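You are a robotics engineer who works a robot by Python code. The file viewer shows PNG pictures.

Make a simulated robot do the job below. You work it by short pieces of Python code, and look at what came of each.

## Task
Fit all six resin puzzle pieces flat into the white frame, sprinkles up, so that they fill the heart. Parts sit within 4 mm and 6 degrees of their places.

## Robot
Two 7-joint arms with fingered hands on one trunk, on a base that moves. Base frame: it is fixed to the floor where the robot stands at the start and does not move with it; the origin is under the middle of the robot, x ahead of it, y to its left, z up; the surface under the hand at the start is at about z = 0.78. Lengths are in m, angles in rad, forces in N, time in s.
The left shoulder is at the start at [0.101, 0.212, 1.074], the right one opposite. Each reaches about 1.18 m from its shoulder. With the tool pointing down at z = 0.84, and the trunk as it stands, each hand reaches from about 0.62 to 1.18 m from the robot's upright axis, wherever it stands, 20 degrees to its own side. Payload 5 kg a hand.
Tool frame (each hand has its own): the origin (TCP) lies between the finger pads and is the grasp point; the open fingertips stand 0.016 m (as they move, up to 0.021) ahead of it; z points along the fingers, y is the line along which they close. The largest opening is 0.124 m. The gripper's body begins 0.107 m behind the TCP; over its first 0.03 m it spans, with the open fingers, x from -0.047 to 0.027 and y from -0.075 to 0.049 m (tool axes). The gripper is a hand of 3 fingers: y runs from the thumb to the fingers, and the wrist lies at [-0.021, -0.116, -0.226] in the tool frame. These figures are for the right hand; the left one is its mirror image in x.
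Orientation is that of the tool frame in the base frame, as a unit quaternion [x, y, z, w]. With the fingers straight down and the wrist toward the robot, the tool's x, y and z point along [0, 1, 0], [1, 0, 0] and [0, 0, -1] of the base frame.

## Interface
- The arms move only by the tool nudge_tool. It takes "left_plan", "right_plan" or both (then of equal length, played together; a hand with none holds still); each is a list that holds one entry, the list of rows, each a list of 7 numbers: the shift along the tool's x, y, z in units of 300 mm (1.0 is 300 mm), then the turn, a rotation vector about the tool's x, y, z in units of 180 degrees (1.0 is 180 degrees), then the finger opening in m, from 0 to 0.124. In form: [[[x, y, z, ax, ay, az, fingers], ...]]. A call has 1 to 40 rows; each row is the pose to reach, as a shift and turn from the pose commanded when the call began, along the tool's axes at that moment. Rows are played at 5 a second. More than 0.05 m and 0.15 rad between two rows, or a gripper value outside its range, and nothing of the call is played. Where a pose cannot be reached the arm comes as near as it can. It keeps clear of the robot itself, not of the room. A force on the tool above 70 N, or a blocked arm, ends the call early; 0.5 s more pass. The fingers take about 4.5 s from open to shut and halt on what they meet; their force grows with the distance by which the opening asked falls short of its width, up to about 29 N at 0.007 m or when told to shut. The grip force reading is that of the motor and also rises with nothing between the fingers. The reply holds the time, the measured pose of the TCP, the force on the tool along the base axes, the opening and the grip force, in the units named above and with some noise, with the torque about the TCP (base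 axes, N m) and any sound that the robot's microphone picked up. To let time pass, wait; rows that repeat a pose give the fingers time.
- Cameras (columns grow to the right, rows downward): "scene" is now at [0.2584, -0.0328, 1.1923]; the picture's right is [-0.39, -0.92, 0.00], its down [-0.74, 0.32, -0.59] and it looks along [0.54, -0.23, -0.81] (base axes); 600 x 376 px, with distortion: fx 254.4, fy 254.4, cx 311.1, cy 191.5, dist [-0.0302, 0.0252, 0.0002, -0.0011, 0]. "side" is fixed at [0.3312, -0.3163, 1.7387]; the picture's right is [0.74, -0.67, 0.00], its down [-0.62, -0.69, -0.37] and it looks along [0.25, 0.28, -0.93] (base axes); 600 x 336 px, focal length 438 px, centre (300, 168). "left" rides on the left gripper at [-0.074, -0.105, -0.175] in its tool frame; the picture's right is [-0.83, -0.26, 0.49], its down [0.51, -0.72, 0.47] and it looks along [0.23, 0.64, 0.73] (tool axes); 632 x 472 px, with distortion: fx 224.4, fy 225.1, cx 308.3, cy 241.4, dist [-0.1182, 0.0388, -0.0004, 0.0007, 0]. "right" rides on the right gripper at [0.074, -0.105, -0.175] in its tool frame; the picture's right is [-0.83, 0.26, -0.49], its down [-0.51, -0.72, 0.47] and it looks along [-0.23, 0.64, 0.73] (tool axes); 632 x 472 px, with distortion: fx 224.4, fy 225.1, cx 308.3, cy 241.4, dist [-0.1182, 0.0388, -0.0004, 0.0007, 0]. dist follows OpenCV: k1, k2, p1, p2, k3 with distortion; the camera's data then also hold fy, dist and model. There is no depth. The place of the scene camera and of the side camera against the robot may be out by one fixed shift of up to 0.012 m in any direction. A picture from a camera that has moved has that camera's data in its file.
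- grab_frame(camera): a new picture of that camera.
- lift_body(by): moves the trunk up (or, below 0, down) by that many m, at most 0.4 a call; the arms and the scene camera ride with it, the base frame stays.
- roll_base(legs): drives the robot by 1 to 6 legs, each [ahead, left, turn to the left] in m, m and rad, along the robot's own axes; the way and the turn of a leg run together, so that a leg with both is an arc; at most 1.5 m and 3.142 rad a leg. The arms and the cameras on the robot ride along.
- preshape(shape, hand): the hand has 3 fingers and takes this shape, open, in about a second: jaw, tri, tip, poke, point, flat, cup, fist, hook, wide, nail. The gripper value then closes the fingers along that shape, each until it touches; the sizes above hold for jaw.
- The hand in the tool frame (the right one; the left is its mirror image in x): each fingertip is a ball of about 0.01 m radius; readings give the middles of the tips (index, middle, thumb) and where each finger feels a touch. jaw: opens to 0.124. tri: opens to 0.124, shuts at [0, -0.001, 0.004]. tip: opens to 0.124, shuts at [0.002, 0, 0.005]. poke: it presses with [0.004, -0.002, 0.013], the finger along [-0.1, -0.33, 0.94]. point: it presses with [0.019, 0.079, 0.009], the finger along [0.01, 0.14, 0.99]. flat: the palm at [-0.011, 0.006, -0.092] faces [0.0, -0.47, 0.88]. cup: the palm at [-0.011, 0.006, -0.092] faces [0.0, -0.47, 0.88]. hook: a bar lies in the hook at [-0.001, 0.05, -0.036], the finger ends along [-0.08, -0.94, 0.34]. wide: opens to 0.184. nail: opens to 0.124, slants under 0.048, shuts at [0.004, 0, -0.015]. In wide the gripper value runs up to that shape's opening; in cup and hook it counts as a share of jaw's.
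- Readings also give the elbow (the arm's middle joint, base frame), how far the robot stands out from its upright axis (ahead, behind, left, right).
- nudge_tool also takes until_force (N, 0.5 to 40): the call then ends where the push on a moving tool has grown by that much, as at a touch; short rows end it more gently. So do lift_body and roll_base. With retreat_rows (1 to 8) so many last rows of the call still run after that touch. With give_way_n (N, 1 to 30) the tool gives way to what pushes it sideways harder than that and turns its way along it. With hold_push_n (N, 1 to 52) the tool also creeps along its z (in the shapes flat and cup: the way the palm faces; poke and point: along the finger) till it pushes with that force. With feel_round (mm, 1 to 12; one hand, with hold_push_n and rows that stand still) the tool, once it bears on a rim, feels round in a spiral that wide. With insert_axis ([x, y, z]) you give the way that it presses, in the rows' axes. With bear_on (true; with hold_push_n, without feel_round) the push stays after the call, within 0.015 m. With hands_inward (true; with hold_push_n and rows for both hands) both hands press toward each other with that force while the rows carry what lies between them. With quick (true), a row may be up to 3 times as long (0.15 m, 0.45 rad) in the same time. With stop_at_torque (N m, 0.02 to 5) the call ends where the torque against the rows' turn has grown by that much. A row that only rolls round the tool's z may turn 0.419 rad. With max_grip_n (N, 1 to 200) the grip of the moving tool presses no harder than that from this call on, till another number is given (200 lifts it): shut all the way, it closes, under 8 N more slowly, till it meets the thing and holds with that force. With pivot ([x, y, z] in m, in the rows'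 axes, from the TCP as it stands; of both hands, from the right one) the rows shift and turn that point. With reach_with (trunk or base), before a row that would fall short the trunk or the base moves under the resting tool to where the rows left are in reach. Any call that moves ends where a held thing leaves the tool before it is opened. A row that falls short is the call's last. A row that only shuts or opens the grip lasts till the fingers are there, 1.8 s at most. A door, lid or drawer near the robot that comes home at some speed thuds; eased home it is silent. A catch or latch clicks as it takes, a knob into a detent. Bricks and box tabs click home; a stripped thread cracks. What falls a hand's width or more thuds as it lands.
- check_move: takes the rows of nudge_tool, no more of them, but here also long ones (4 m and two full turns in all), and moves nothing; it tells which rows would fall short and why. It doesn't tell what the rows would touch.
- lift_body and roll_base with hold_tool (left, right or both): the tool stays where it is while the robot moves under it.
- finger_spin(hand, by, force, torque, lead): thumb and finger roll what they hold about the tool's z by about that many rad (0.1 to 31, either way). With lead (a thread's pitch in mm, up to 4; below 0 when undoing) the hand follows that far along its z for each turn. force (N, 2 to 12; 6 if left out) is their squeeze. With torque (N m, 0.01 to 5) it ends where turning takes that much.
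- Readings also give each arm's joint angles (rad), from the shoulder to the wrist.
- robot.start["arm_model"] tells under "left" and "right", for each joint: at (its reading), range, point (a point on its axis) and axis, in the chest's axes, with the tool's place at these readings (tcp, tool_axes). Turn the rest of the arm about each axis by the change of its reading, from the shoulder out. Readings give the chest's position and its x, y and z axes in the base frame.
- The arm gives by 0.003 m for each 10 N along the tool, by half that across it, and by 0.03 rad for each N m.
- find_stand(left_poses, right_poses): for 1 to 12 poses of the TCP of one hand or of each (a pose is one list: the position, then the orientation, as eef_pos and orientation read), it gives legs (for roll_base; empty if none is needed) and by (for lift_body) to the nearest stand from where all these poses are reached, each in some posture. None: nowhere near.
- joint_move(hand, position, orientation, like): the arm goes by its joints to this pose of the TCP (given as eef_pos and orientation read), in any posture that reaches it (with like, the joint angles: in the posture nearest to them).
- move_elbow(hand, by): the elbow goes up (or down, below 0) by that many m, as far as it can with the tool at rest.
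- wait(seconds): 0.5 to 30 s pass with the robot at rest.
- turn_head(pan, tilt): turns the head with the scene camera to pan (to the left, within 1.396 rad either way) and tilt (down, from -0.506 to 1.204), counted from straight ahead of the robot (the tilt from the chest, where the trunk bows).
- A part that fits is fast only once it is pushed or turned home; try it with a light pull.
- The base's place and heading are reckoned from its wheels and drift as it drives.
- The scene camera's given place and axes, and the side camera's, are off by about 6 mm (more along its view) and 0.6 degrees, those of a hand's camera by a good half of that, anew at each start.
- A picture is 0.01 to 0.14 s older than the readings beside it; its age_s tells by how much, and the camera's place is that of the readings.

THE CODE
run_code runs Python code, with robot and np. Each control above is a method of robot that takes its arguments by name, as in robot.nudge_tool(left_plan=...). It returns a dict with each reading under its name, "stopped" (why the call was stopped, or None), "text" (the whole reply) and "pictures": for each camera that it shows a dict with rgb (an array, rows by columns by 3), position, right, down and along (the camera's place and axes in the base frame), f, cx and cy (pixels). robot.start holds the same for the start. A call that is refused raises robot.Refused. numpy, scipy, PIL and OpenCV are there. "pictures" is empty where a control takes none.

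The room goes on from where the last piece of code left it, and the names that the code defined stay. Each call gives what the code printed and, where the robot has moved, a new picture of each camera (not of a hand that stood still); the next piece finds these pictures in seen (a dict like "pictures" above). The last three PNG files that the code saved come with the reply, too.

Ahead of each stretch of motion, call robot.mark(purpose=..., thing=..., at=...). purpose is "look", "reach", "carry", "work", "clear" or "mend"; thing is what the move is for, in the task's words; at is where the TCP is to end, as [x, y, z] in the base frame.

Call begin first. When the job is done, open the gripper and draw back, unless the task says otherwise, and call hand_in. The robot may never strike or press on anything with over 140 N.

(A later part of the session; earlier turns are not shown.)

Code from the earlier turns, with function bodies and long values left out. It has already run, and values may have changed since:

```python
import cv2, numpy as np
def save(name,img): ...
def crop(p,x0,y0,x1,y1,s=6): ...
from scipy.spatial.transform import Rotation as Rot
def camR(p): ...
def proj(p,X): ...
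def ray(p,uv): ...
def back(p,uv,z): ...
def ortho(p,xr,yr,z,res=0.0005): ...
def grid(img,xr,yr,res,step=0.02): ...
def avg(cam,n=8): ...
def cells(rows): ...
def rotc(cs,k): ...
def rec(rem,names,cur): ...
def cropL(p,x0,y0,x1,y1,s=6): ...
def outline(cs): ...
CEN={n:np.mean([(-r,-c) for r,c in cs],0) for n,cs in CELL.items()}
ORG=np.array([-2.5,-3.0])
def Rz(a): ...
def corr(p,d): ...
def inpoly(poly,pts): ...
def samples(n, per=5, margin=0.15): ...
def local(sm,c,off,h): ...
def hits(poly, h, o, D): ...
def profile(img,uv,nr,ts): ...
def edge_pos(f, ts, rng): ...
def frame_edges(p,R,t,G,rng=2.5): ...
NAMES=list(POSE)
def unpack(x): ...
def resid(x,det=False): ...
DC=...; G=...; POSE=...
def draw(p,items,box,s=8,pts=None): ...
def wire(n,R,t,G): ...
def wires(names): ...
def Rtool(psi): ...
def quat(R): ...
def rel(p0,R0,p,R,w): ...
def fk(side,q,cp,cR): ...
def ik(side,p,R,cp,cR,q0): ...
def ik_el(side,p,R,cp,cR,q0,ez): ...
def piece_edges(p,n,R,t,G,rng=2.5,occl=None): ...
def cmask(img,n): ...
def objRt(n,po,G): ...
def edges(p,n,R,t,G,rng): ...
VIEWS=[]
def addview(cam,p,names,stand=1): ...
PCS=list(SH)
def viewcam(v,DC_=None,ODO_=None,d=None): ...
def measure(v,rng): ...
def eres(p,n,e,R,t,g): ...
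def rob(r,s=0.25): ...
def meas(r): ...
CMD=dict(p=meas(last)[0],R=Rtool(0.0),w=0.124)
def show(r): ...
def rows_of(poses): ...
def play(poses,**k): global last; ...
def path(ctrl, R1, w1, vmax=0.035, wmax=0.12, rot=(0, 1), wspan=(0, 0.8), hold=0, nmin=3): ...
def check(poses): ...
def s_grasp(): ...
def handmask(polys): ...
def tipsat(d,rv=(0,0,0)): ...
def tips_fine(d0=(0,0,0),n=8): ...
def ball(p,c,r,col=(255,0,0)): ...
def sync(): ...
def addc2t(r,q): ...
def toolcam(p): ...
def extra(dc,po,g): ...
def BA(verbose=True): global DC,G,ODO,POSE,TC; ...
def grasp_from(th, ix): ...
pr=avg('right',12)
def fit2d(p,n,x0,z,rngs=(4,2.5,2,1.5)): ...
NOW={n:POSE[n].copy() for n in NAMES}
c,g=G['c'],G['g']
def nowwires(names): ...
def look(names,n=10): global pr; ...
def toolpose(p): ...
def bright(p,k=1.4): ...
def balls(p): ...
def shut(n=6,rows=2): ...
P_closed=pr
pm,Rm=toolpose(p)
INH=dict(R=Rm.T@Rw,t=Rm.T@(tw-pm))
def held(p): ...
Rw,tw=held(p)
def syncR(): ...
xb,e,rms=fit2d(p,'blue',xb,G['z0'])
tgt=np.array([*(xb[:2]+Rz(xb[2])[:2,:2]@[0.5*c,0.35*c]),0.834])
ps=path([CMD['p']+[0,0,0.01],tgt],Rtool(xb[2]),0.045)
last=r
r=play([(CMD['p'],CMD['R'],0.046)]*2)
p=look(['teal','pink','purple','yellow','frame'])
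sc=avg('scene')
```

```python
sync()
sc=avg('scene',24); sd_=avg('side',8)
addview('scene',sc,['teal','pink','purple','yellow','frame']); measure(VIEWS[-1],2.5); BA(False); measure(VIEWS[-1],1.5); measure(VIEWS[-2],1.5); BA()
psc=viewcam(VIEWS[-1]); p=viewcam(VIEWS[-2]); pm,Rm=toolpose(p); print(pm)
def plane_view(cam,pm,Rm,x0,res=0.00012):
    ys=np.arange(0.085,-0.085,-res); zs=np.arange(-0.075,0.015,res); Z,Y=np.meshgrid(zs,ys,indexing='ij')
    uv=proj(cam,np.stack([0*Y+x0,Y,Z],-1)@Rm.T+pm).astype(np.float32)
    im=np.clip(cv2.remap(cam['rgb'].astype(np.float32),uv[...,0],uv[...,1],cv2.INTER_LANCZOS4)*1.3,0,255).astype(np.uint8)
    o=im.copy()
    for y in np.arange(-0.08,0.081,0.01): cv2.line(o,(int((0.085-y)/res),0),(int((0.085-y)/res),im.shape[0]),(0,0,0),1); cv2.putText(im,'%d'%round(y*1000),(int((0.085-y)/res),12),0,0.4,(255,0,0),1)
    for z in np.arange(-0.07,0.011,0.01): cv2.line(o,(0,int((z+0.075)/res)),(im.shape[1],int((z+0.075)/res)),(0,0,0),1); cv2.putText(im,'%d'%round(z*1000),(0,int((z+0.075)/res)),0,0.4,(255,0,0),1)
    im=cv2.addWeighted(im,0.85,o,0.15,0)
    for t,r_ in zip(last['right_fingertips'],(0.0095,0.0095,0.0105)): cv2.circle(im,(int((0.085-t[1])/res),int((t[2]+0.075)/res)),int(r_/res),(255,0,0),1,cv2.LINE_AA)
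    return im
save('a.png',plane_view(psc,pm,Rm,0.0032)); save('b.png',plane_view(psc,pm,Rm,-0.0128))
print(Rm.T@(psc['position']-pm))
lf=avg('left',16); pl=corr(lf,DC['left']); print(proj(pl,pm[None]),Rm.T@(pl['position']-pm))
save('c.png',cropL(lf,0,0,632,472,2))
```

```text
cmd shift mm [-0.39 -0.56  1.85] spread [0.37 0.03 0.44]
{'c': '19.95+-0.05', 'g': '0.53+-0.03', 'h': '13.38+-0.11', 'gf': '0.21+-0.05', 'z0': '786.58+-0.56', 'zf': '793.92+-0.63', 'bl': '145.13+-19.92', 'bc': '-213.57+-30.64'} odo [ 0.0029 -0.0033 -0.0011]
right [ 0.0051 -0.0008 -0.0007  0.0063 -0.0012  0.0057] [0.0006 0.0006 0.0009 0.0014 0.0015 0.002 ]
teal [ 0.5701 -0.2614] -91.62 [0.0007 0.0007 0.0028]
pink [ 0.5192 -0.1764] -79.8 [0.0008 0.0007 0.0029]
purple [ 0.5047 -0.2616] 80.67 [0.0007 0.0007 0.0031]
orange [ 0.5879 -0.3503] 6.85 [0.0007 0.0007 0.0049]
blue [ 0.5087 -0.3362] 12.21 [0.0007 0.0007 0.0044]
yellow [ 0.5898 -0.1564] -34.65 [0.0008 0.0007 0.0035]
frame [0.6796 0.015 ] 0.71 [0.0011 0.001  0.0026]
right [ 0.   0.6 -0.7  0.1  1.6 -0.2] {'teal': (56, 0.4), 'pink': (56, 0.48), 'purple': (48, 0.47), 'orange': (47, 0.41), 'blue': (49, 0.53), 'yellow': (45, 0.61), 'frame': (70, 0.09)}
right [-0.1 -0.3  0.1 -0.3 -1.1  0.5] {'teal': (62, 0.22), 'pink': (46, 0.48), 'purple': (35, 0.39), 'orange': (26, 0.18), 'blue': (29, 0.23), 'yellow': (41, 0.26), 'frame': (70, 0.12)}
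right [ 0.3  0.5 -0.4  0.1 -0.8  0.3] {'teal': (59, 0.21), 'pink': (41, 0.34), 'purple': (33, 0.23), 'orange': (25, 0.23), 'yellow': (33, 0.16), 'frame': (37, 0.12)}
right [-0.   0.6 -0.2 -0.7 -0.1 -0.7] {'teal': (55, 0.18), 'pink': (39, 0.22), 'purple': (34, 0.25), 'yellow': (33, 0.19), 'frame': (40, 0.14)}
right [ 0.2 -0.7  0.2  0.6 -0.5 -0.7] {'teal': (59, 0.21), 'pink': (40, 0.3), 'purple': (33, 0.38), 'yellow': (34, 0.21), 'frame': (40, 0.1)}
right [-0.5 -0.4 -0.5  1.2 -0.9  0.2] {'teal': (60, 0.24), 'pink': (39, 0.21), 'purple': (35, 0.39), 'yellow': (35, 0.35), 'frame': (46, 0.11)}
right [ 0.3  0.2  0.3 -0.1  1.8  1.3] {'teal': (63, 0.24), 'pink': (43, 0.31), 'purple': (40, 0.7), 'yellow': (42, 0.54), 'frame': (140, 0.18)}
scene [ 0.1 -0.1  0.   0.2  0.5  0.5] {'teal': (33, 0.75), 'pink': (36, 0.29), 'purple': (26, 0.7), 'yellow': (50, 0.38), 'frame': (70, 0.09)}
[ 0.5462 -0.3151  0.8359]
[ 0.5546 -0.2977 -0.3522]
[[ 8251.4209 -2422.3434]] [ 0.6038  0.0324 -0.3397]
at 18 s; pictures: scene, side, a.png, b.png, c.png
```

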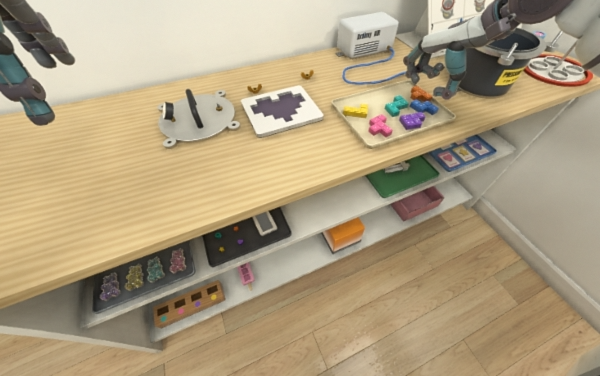

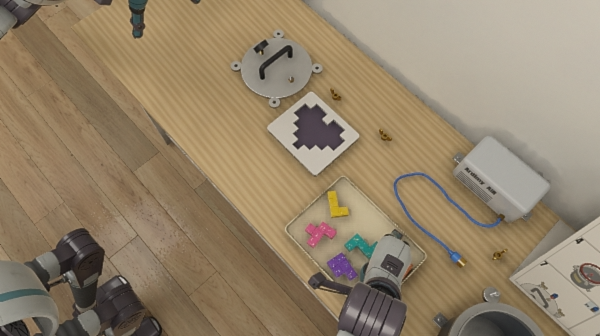

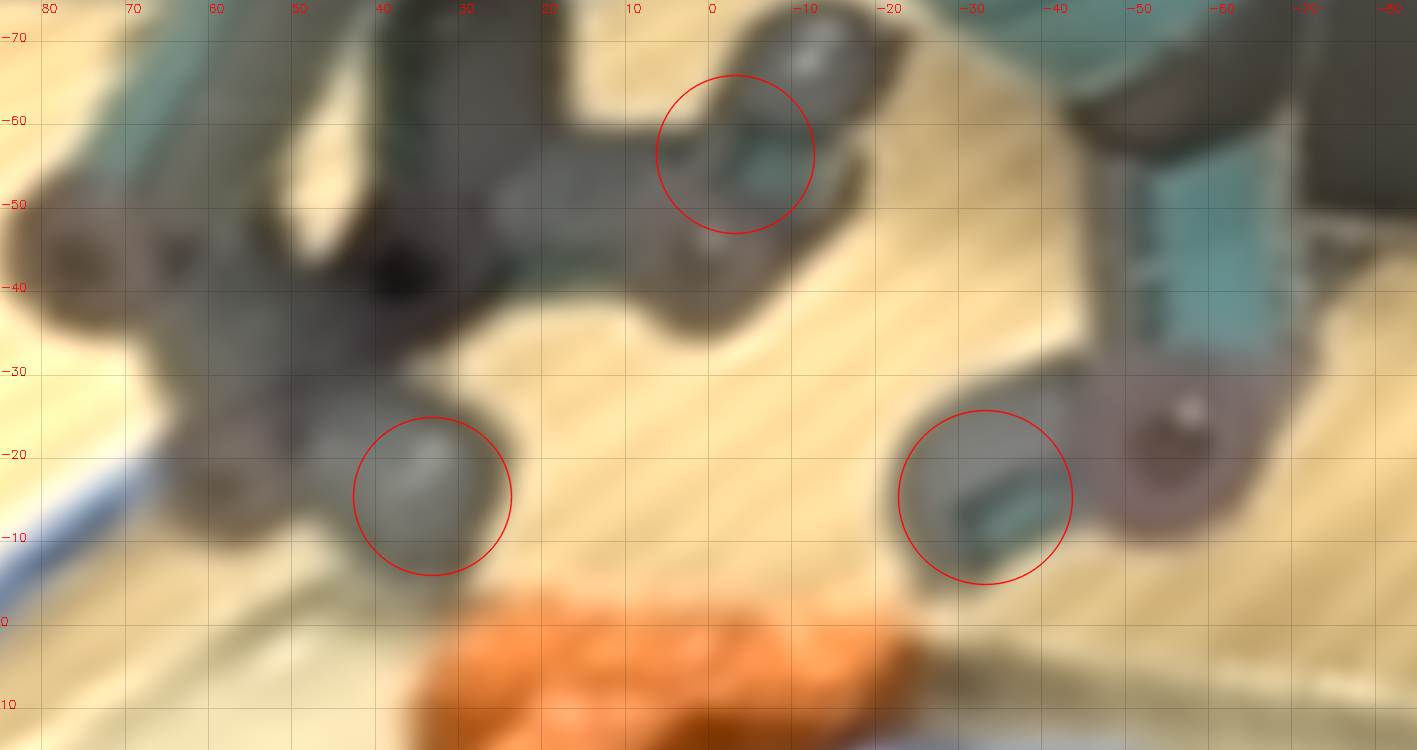

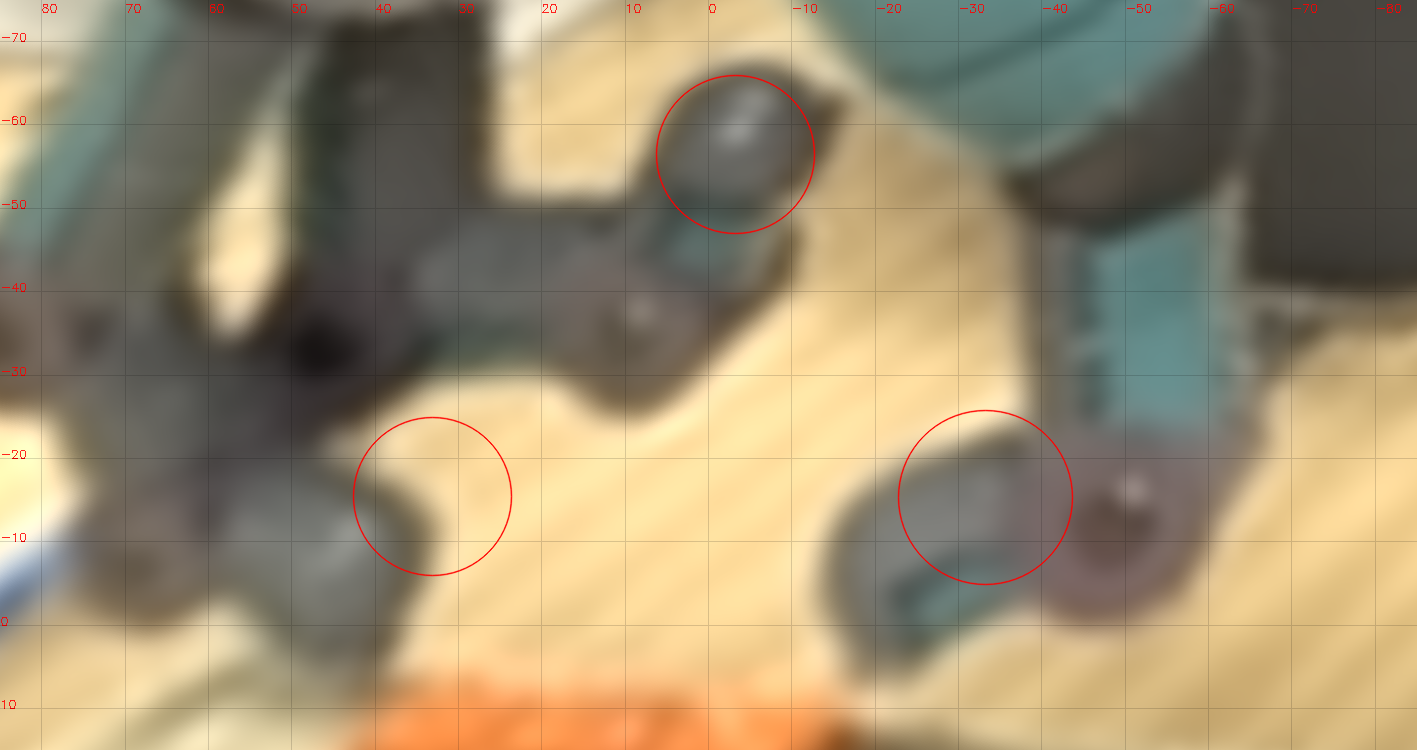

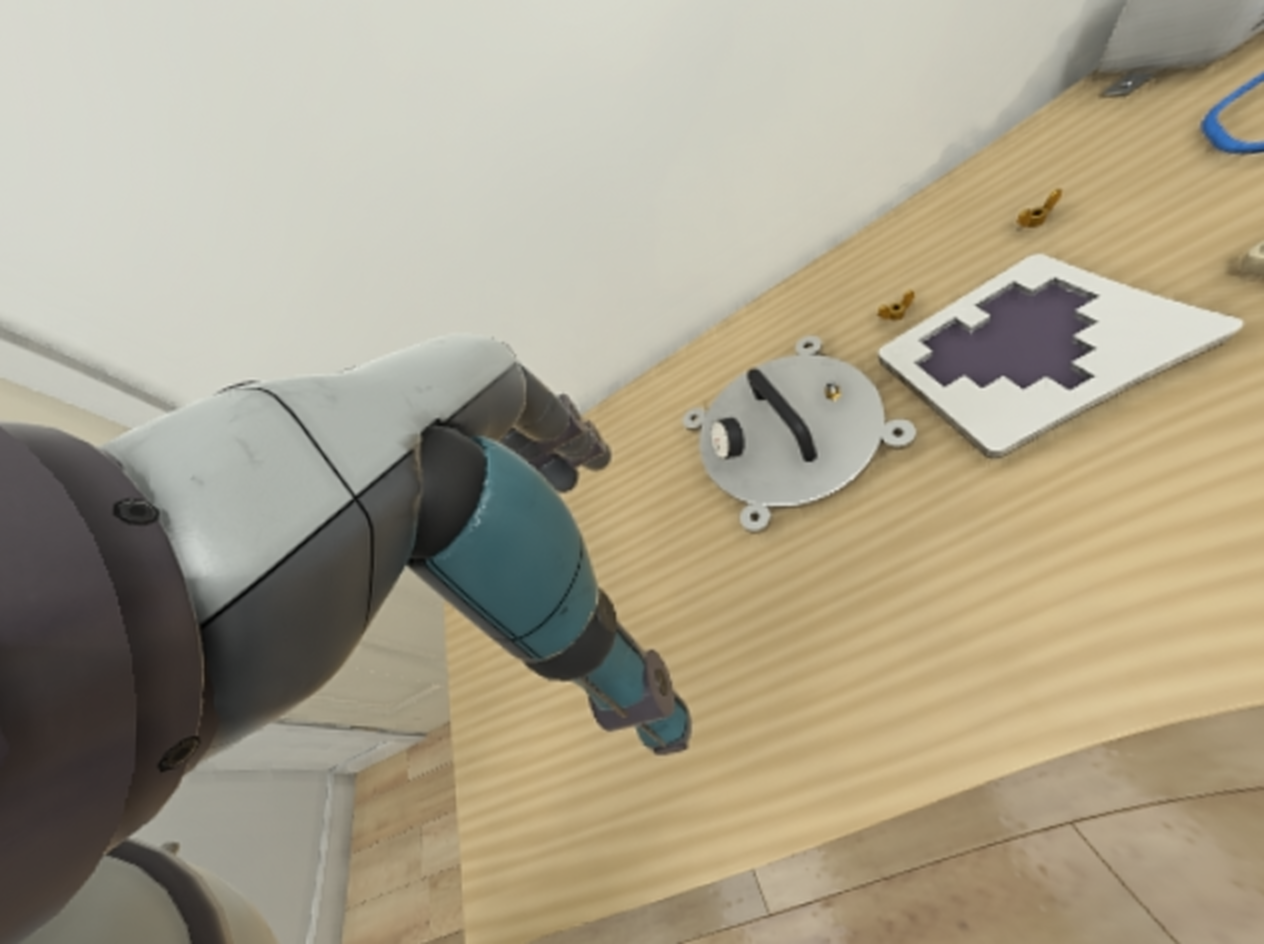

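```python
RI,RT=0.009,0.0105
FX=0.0033; ZB=0.0154; ZG=0.7832
c,g=G['c'],G['g']
for n in NAMES:
    if n!='blue': NOW[n]=POSE[n].copy()
HM=[(308,250),(322,222),(350,185),(632,150),(632,472),(330,372),(278,360),(278,338),(287,305),(300,298),(319,300),(322,268),(311,265)]
p['mask']=handmask([HM])
NOW['blue']=fit2d(p,'blue',NOW['blue'],G['z0'],(2,1.5))[0]; print(NOW['blue'])
def grasp_pose(n,mid,ang,z):
    po=NOW[n]; R=Rtool(po[2]+ang)
    return np.array([*(po[:2]+Rz(po[2])[:2,:2]@np.array(mid)),z])-R[:,0]*FX,R
tgt,R=grasp_pose('blue',(0.5*c,0.0092),np.radians(-4),ZG); print(tgt)
robot.mark(purpose='mend',thing='blue puzzle piece',at=[float(a) for a in tgt])
ps=path([tgt+[0,0,0.04],tgt+[0,0,0.02],tgt],R,0.046,vmax=0.006,rot=(0,0.5))
if check(ps): r=play(ps,until_force=3.0)
p=look(['teal','pink','purple','yellow','frame'])
xb,e,rms=fit2d(p,'blue',NOW['blue'],G['z0']); print(xb,rms,toolpose(p)[0])
save('a.png',draw(bright(p),nowwires(PCS)+balls(p),(250,215,380,375),7,e['uv'] if e else None))
```

```text
[ 0.5374 -0.3236  0.2146]
[ 0.5456 -0.3157  0.7832]
12 rows: every row is in reach
t 20.9 stop None | pos [ 0.545  -0.3154  0.7836] cmd [ 0.5456 -0.3157  0.7832] err mm [-0.6  0.3  0.4] rot [-0.0028 -0.0002 -0.0004]
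 F [0.5, -1.4, -0.3] T [0.0, 0.01, -0.01] w 0.0482 gf 0.0 tips [[0.0032, 0.0331, -0.0154], [-0.0128, -0.0033, -0.0565], [0.0033, -0.0333, -0.0153]]
 q [0.55, 1.356, 0.105, 1.984, 1.213, -1.042, 0.274] elbow [0.0123, -0.482, 0.9745] chest [-0.0308, 0.1953, 1.0869] {"right joints allow a turn about the tool's z of": [2.443, -3.316]}
view [-0.4  0.1 -0.4 -0.5  0.4 -0.8] {'teal': (59, 0.28), 'pink': (39, 0.42), 'purple': (33, 0.21), 'yellow': (33, 0.26), 'frame': (122, 0.15)}
None None [ 0.5454 -0.3152  0.7833]
at 21 s; pictures: scene, right, side, a.png
```

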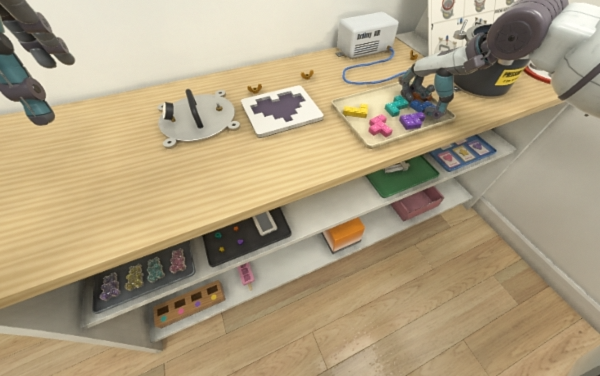

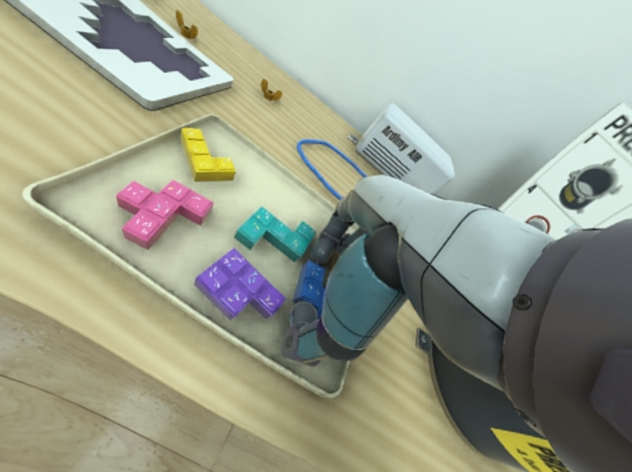

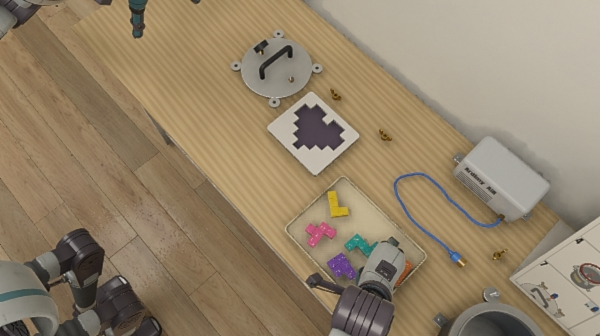

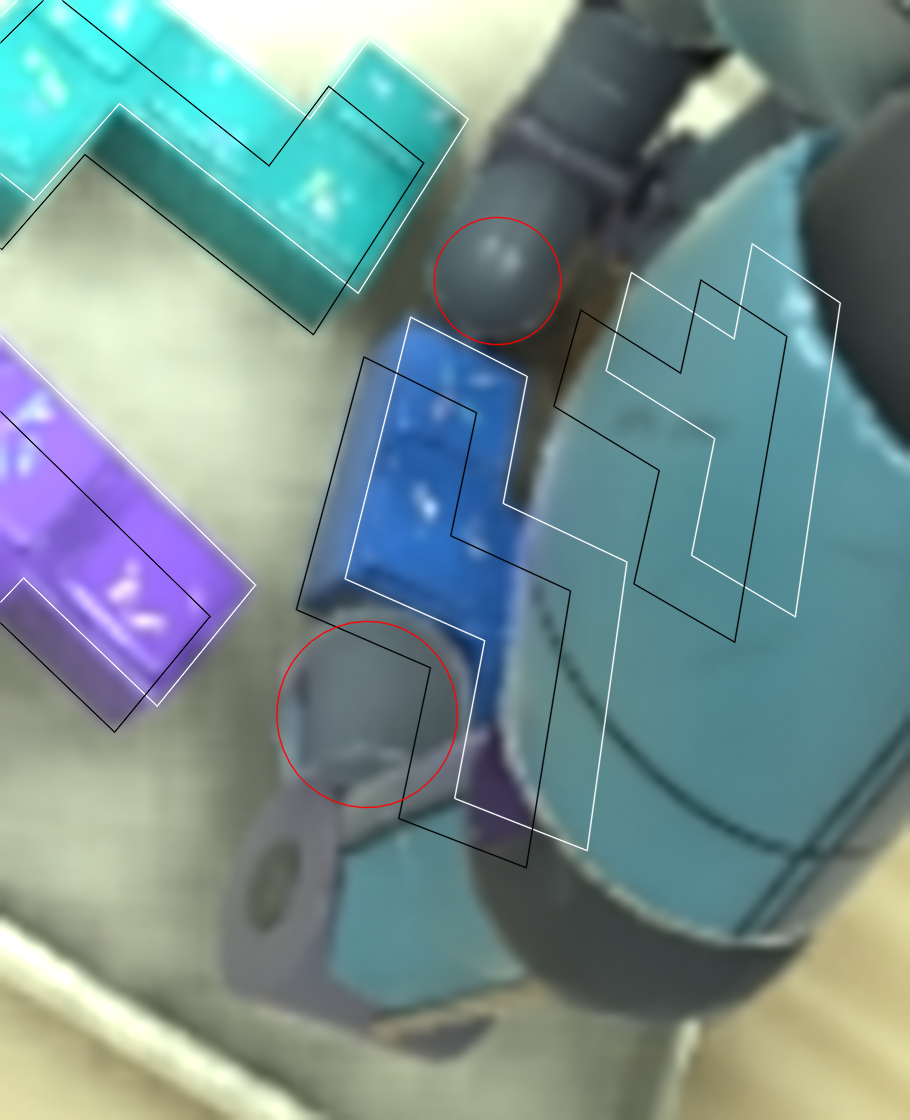

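```python
r=shut(8)
p=look(['teal','pink','purple','yellow','frame']); P_closed=pr; print(toolpose(p)[0])
save('a.png',draw(bright(p),nowwires(['blue'])+balls(p),(265,235,355,345),9))
```

```text
t 22.6 stop None | pos [ 0.5451 -0.3154  0.7837] cmd [ 0.5456 -0.3157  0.7832] err mm [-0.5  0.3  0.5] rot [-0.0028 -0.0002 -0.0004]
 F [0.2, -0.1, 0.0] T [0.0, 0.06, 0.03] w 0.0332 gf 8.1 tips [[0.0034, 0.0259, -0.0147], [-0.0128, -0.0037, -0.0674], [0.0035, -0.0277, -0.0161]]
 q [0.55, 1.356, 0.105, 1.984, 1.211, -1.042, 0.274] elbow [0.0123, -0.482, 0.9745] chest [-0.0308, 0.1954, 1.0869] {'left_mean force': [-0.05, 0.07, 0.13], 'right_mean force': [0.1, 0.1, -0.12], 'right_touch': [[0.0041, 0.0192, -0.014], None, [0.0044, -0.0204, -0.015]], "right joints allow a turn about the tool's z of": [2.443, -3.316]}
view [-0.4  0.1 -0.4 -0.7  0.6 -0.8] {'teal': (59, 0.27), 'pink': (39, 0.49), 'purple': (33, 0.23), 'yellow': (35, 0.32), 'frame': (122, 0.15)}
[ 0.5453 -0.3152  0.7836]
at 23 s; pictures: scene, right, side, a.png
```

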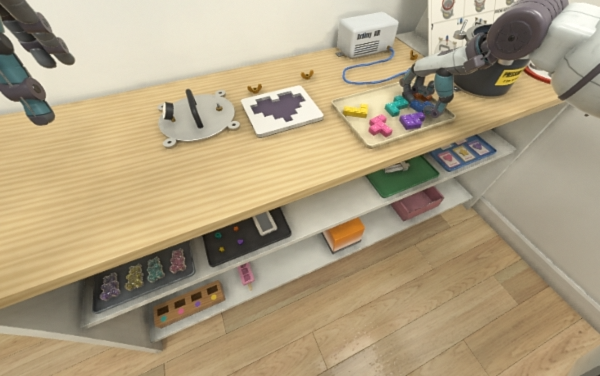

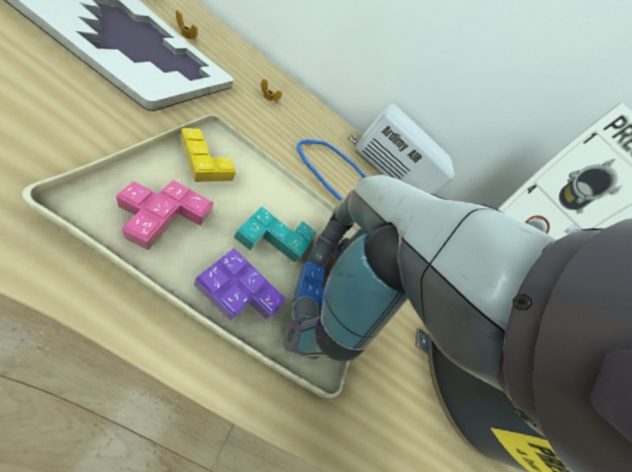

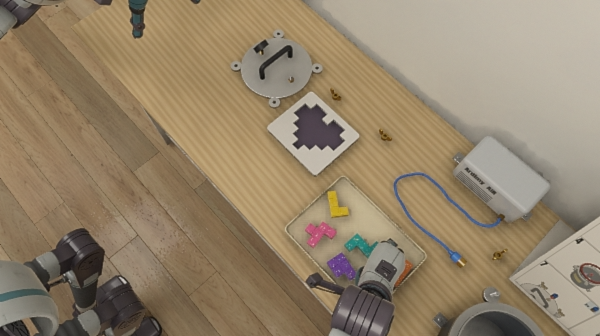

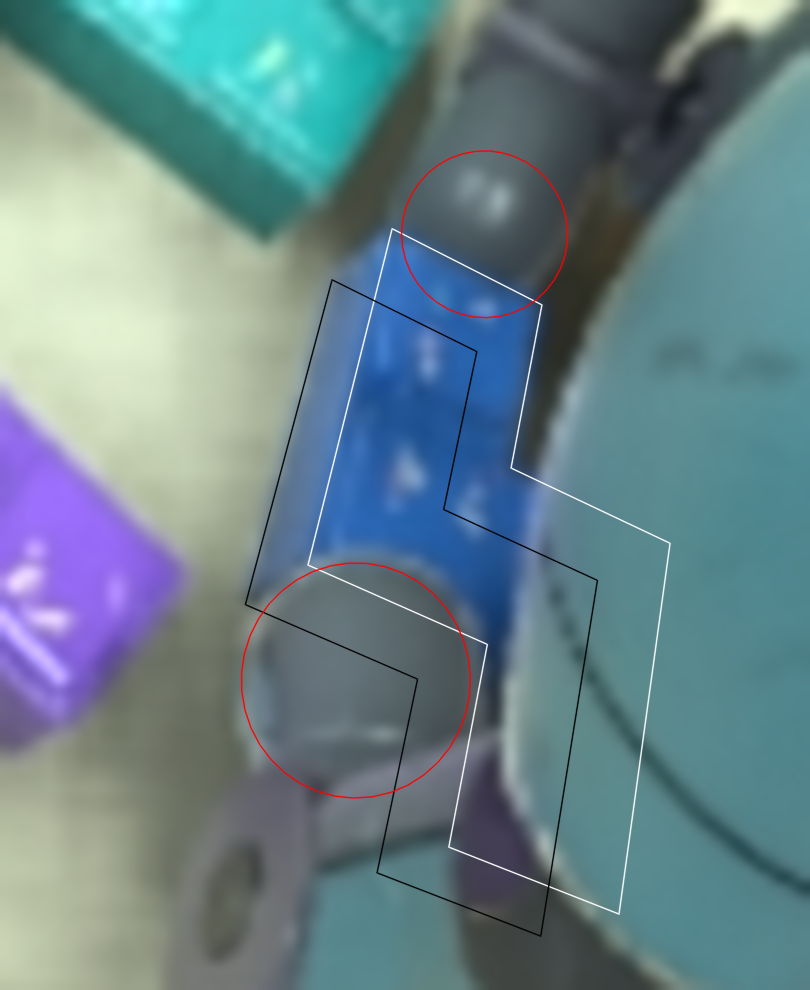

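```python
pm,Rm=toolpose(p); Rw,tw=objRt('blue',NOW['blue'],G)
INH=dict(R=Rm.T@Rw,t=Rm.T@(tw-pm)); print(INH['t'])
robot.mark(purpose='carry',thing='blue puzzle piece',at=[0.720,-0.028,0.789])
r=play(path([CMD['p']+[0,0,0.022]],CMD['R'],0.0,vmax=0.008))
p=look(['teal','pink','purple','yellow','frame']); P_lift=pr
Rw,tw=held(p)
save('a.png',np.hstack([draw(bright(p),wire('blue',Rw,tw,G),(275,240,345,330),10),cropL(bright(P_closed),275,240,345,330,10)]))
sc=avg('scene',16); psc=corr(sc,DC['scene']+[v for v in VIEWS if v['cam']=='scene'][-1]['d'])
save('b.png',draw(bright(psc,1.3),wire('blue',Rw,tw,G),(390,60,460,130),12))
```

```text
[-0.0071 -0.0091 -0.003 ]
t 23.9 stop None | pos [ 0.5452 -0.3161  0.8061] cmd [ 0.5456 -0.3157  0.8052] err mm [-0.4 -0.4  0.9] rot [-0.0028 -0.0002 -0.0004]
 F [-0.4, 0.7, -0.3] T [0.01, 0.01, 0.01] w 0.0333 gf 8.0 tips [[0.0034, 0.0259, -0.0147], [-0.0127, -0.0026, -0.071], [0.0035, -0.0277, -0.0161]]
 q [0.562, 1.377, 0.126, 1.99, 1.243, -1.065, 0.278] elbow [0.0135, -0.4858, 0.9833] chest [-0.0308, 0.1953, 1.0869] {'right_touch': [[0.0031, 0.0188, -0.0136], None, [0.0048, -0.0206, -0.0143]], "right joints allow a turn about the tool's z of": [1.396, -3.316]}
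view [ 0.5  0.2  0.6 -0.7  1.3 -0.9] {'teal': (61, 0.2), 'pink': (39, 0.16), 'purple': (33, 0.22), 'yellow': (40, 0.38), 'frame': (140, 0.15)}
at 24 s; pictures: scene, right, side, a.png, b.png
```

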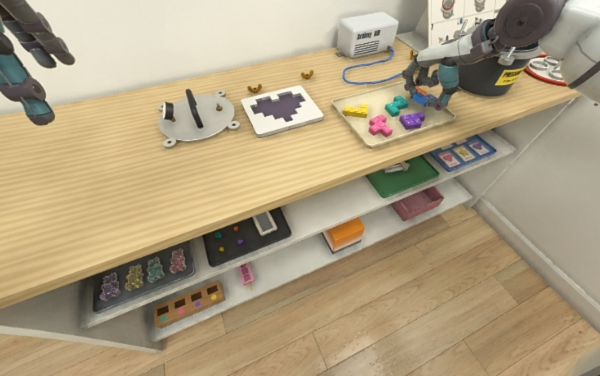

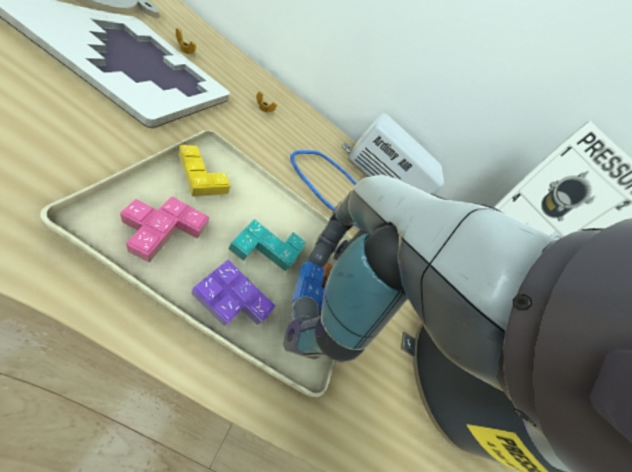

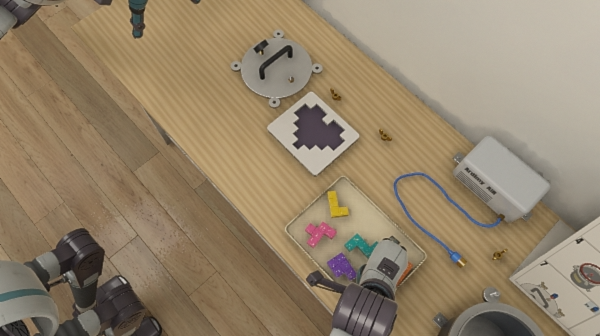

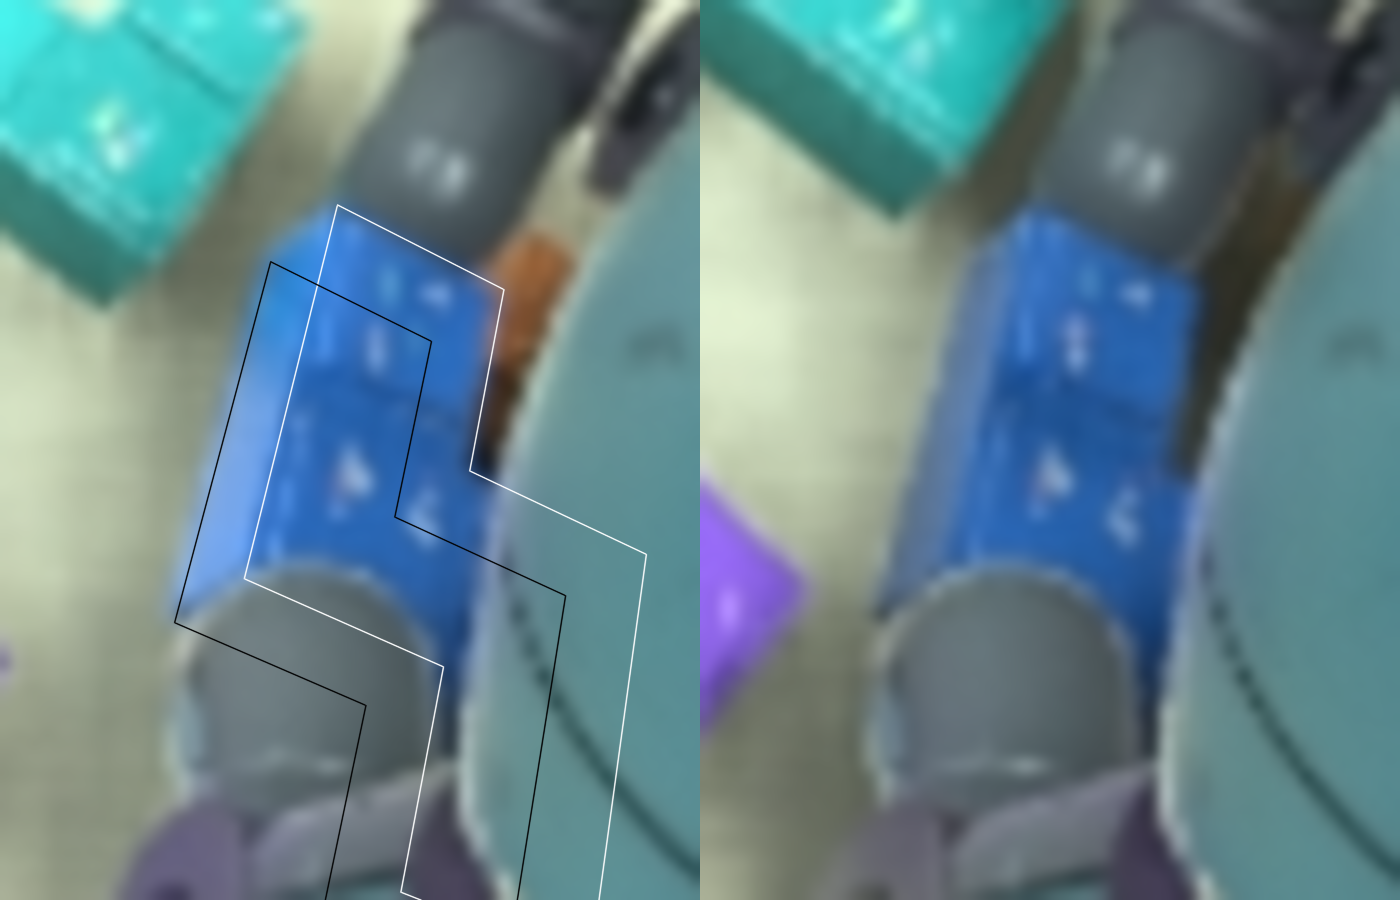

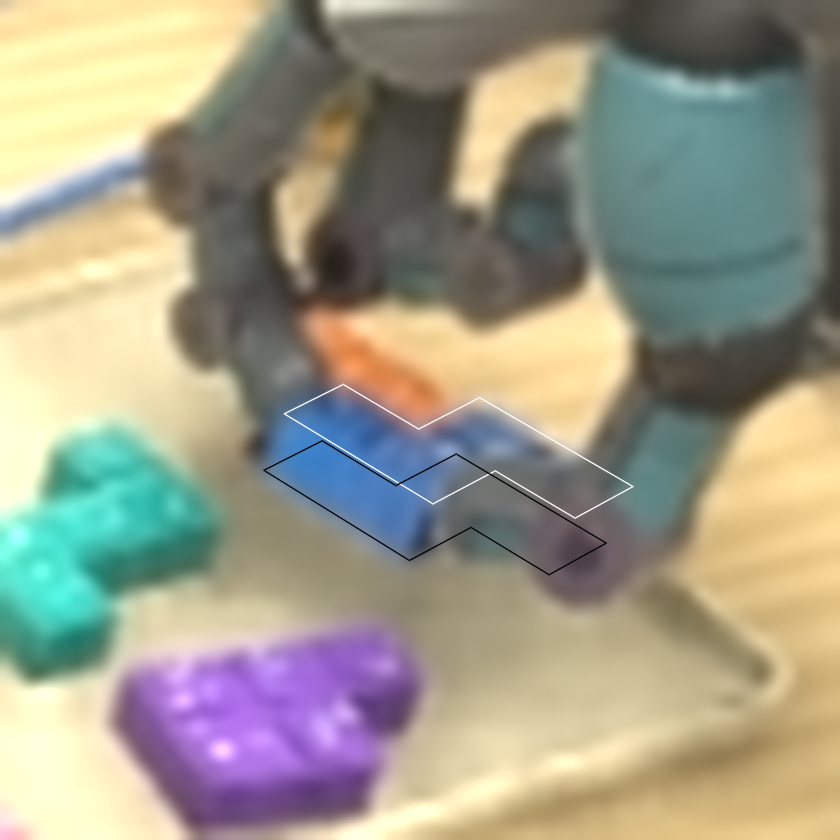

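```python
def slot(n,off=(0,0),dz=0.0,fr=None):
    fr=NOW['frame'] if fr is None else fr
    return Rz(fr[2]),np.array([*(fr[:2]+Rz(fr[2])[:2,:2]@((CEN[n]-ORG)*G['c']+np.array(off))),G['zf']+dz])
def tool_for(Rw,tw):
    R=Rw@INH['R'].T; return tw-R@INH['t'],R
tgt,R=tool_for(*slot('blue',(0,0.0012),0.006)); print(tgt)
ps=path([CMD['p']+[0.01,0.02,0.03],tgt+[-0.02,-0.04,0.04],tgt+[0,0,0.02],tgt],R,0.0,vmax=0.035,rot=(0,0.85),hold=1)
if check(ps): r=play(ps)
p=look(['frame']); print(toolpose(p)[0])
Rw,tw=held(p)
save('a.png',draw(bright(p,1.15),wire('blue',Rw,tw,G)+nowwires(['frame']),(170,190,350,370),6))
def others(n=16):
    sc=avg('scene',n); lf=avg('left',n)
    return corr(sc,DC['scene']+[v for v in VIEWS if v['cam']=='scene'][-1]['d']),corr(lf,DC['left'])
psc,plf=others()
save('b.png',draw(psc,wire('blue',Rw,tw,G)+nowwires(['frame']),(240,60,330,140),10))
save('c.png',draw(plf,wire('blue',Rw,tw,G)+nowwires(['frame']),(450,90,600,210),8))
```

```text
[ 0.7196 -0.0267  0.7969]
15 rows: every row is in reach
t 27.1 stop None | pos [ 0.7199 -0.0265  0.7974] cmd [ 0.7196 -0.0267  0.7969] err mm [0.3 0.2 0.5] rot [ 0.0001 -0.0027  0.0011]
 F [0.1, 0.3, -0.2] T [0.0, 0.0, 0.01] w 0.0333 gf 7.7 tips [[0.0034, 0.0259, -0.0147], [-0.0127, -0.0026, -0.071], [0.0035, -0.0277, -0.0161]]
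 q [1.466, 0.658, -0.637, 1.826, 0.6, -1.581, 0.698] elbow [0.2965, -0.2941, 0.8306] chest [-0.0309, 0.1954, 1.0872] {'right_touch': [[0.0046, 0.0191, -0.0142], None, [0.0032, -0.0205, -0.0153]], "right joints allow a turn about the tool's z of": [2.443, -3.665]}
view [ 0.2  0.9  0.1 -1.3  0.3 -0.9] {'frame': (65, 0.11)}
[ 0.7197 -0.0269  0.796 ]
at 27 s; pictures: scene, right, side, a.png, b.png, c.png
```

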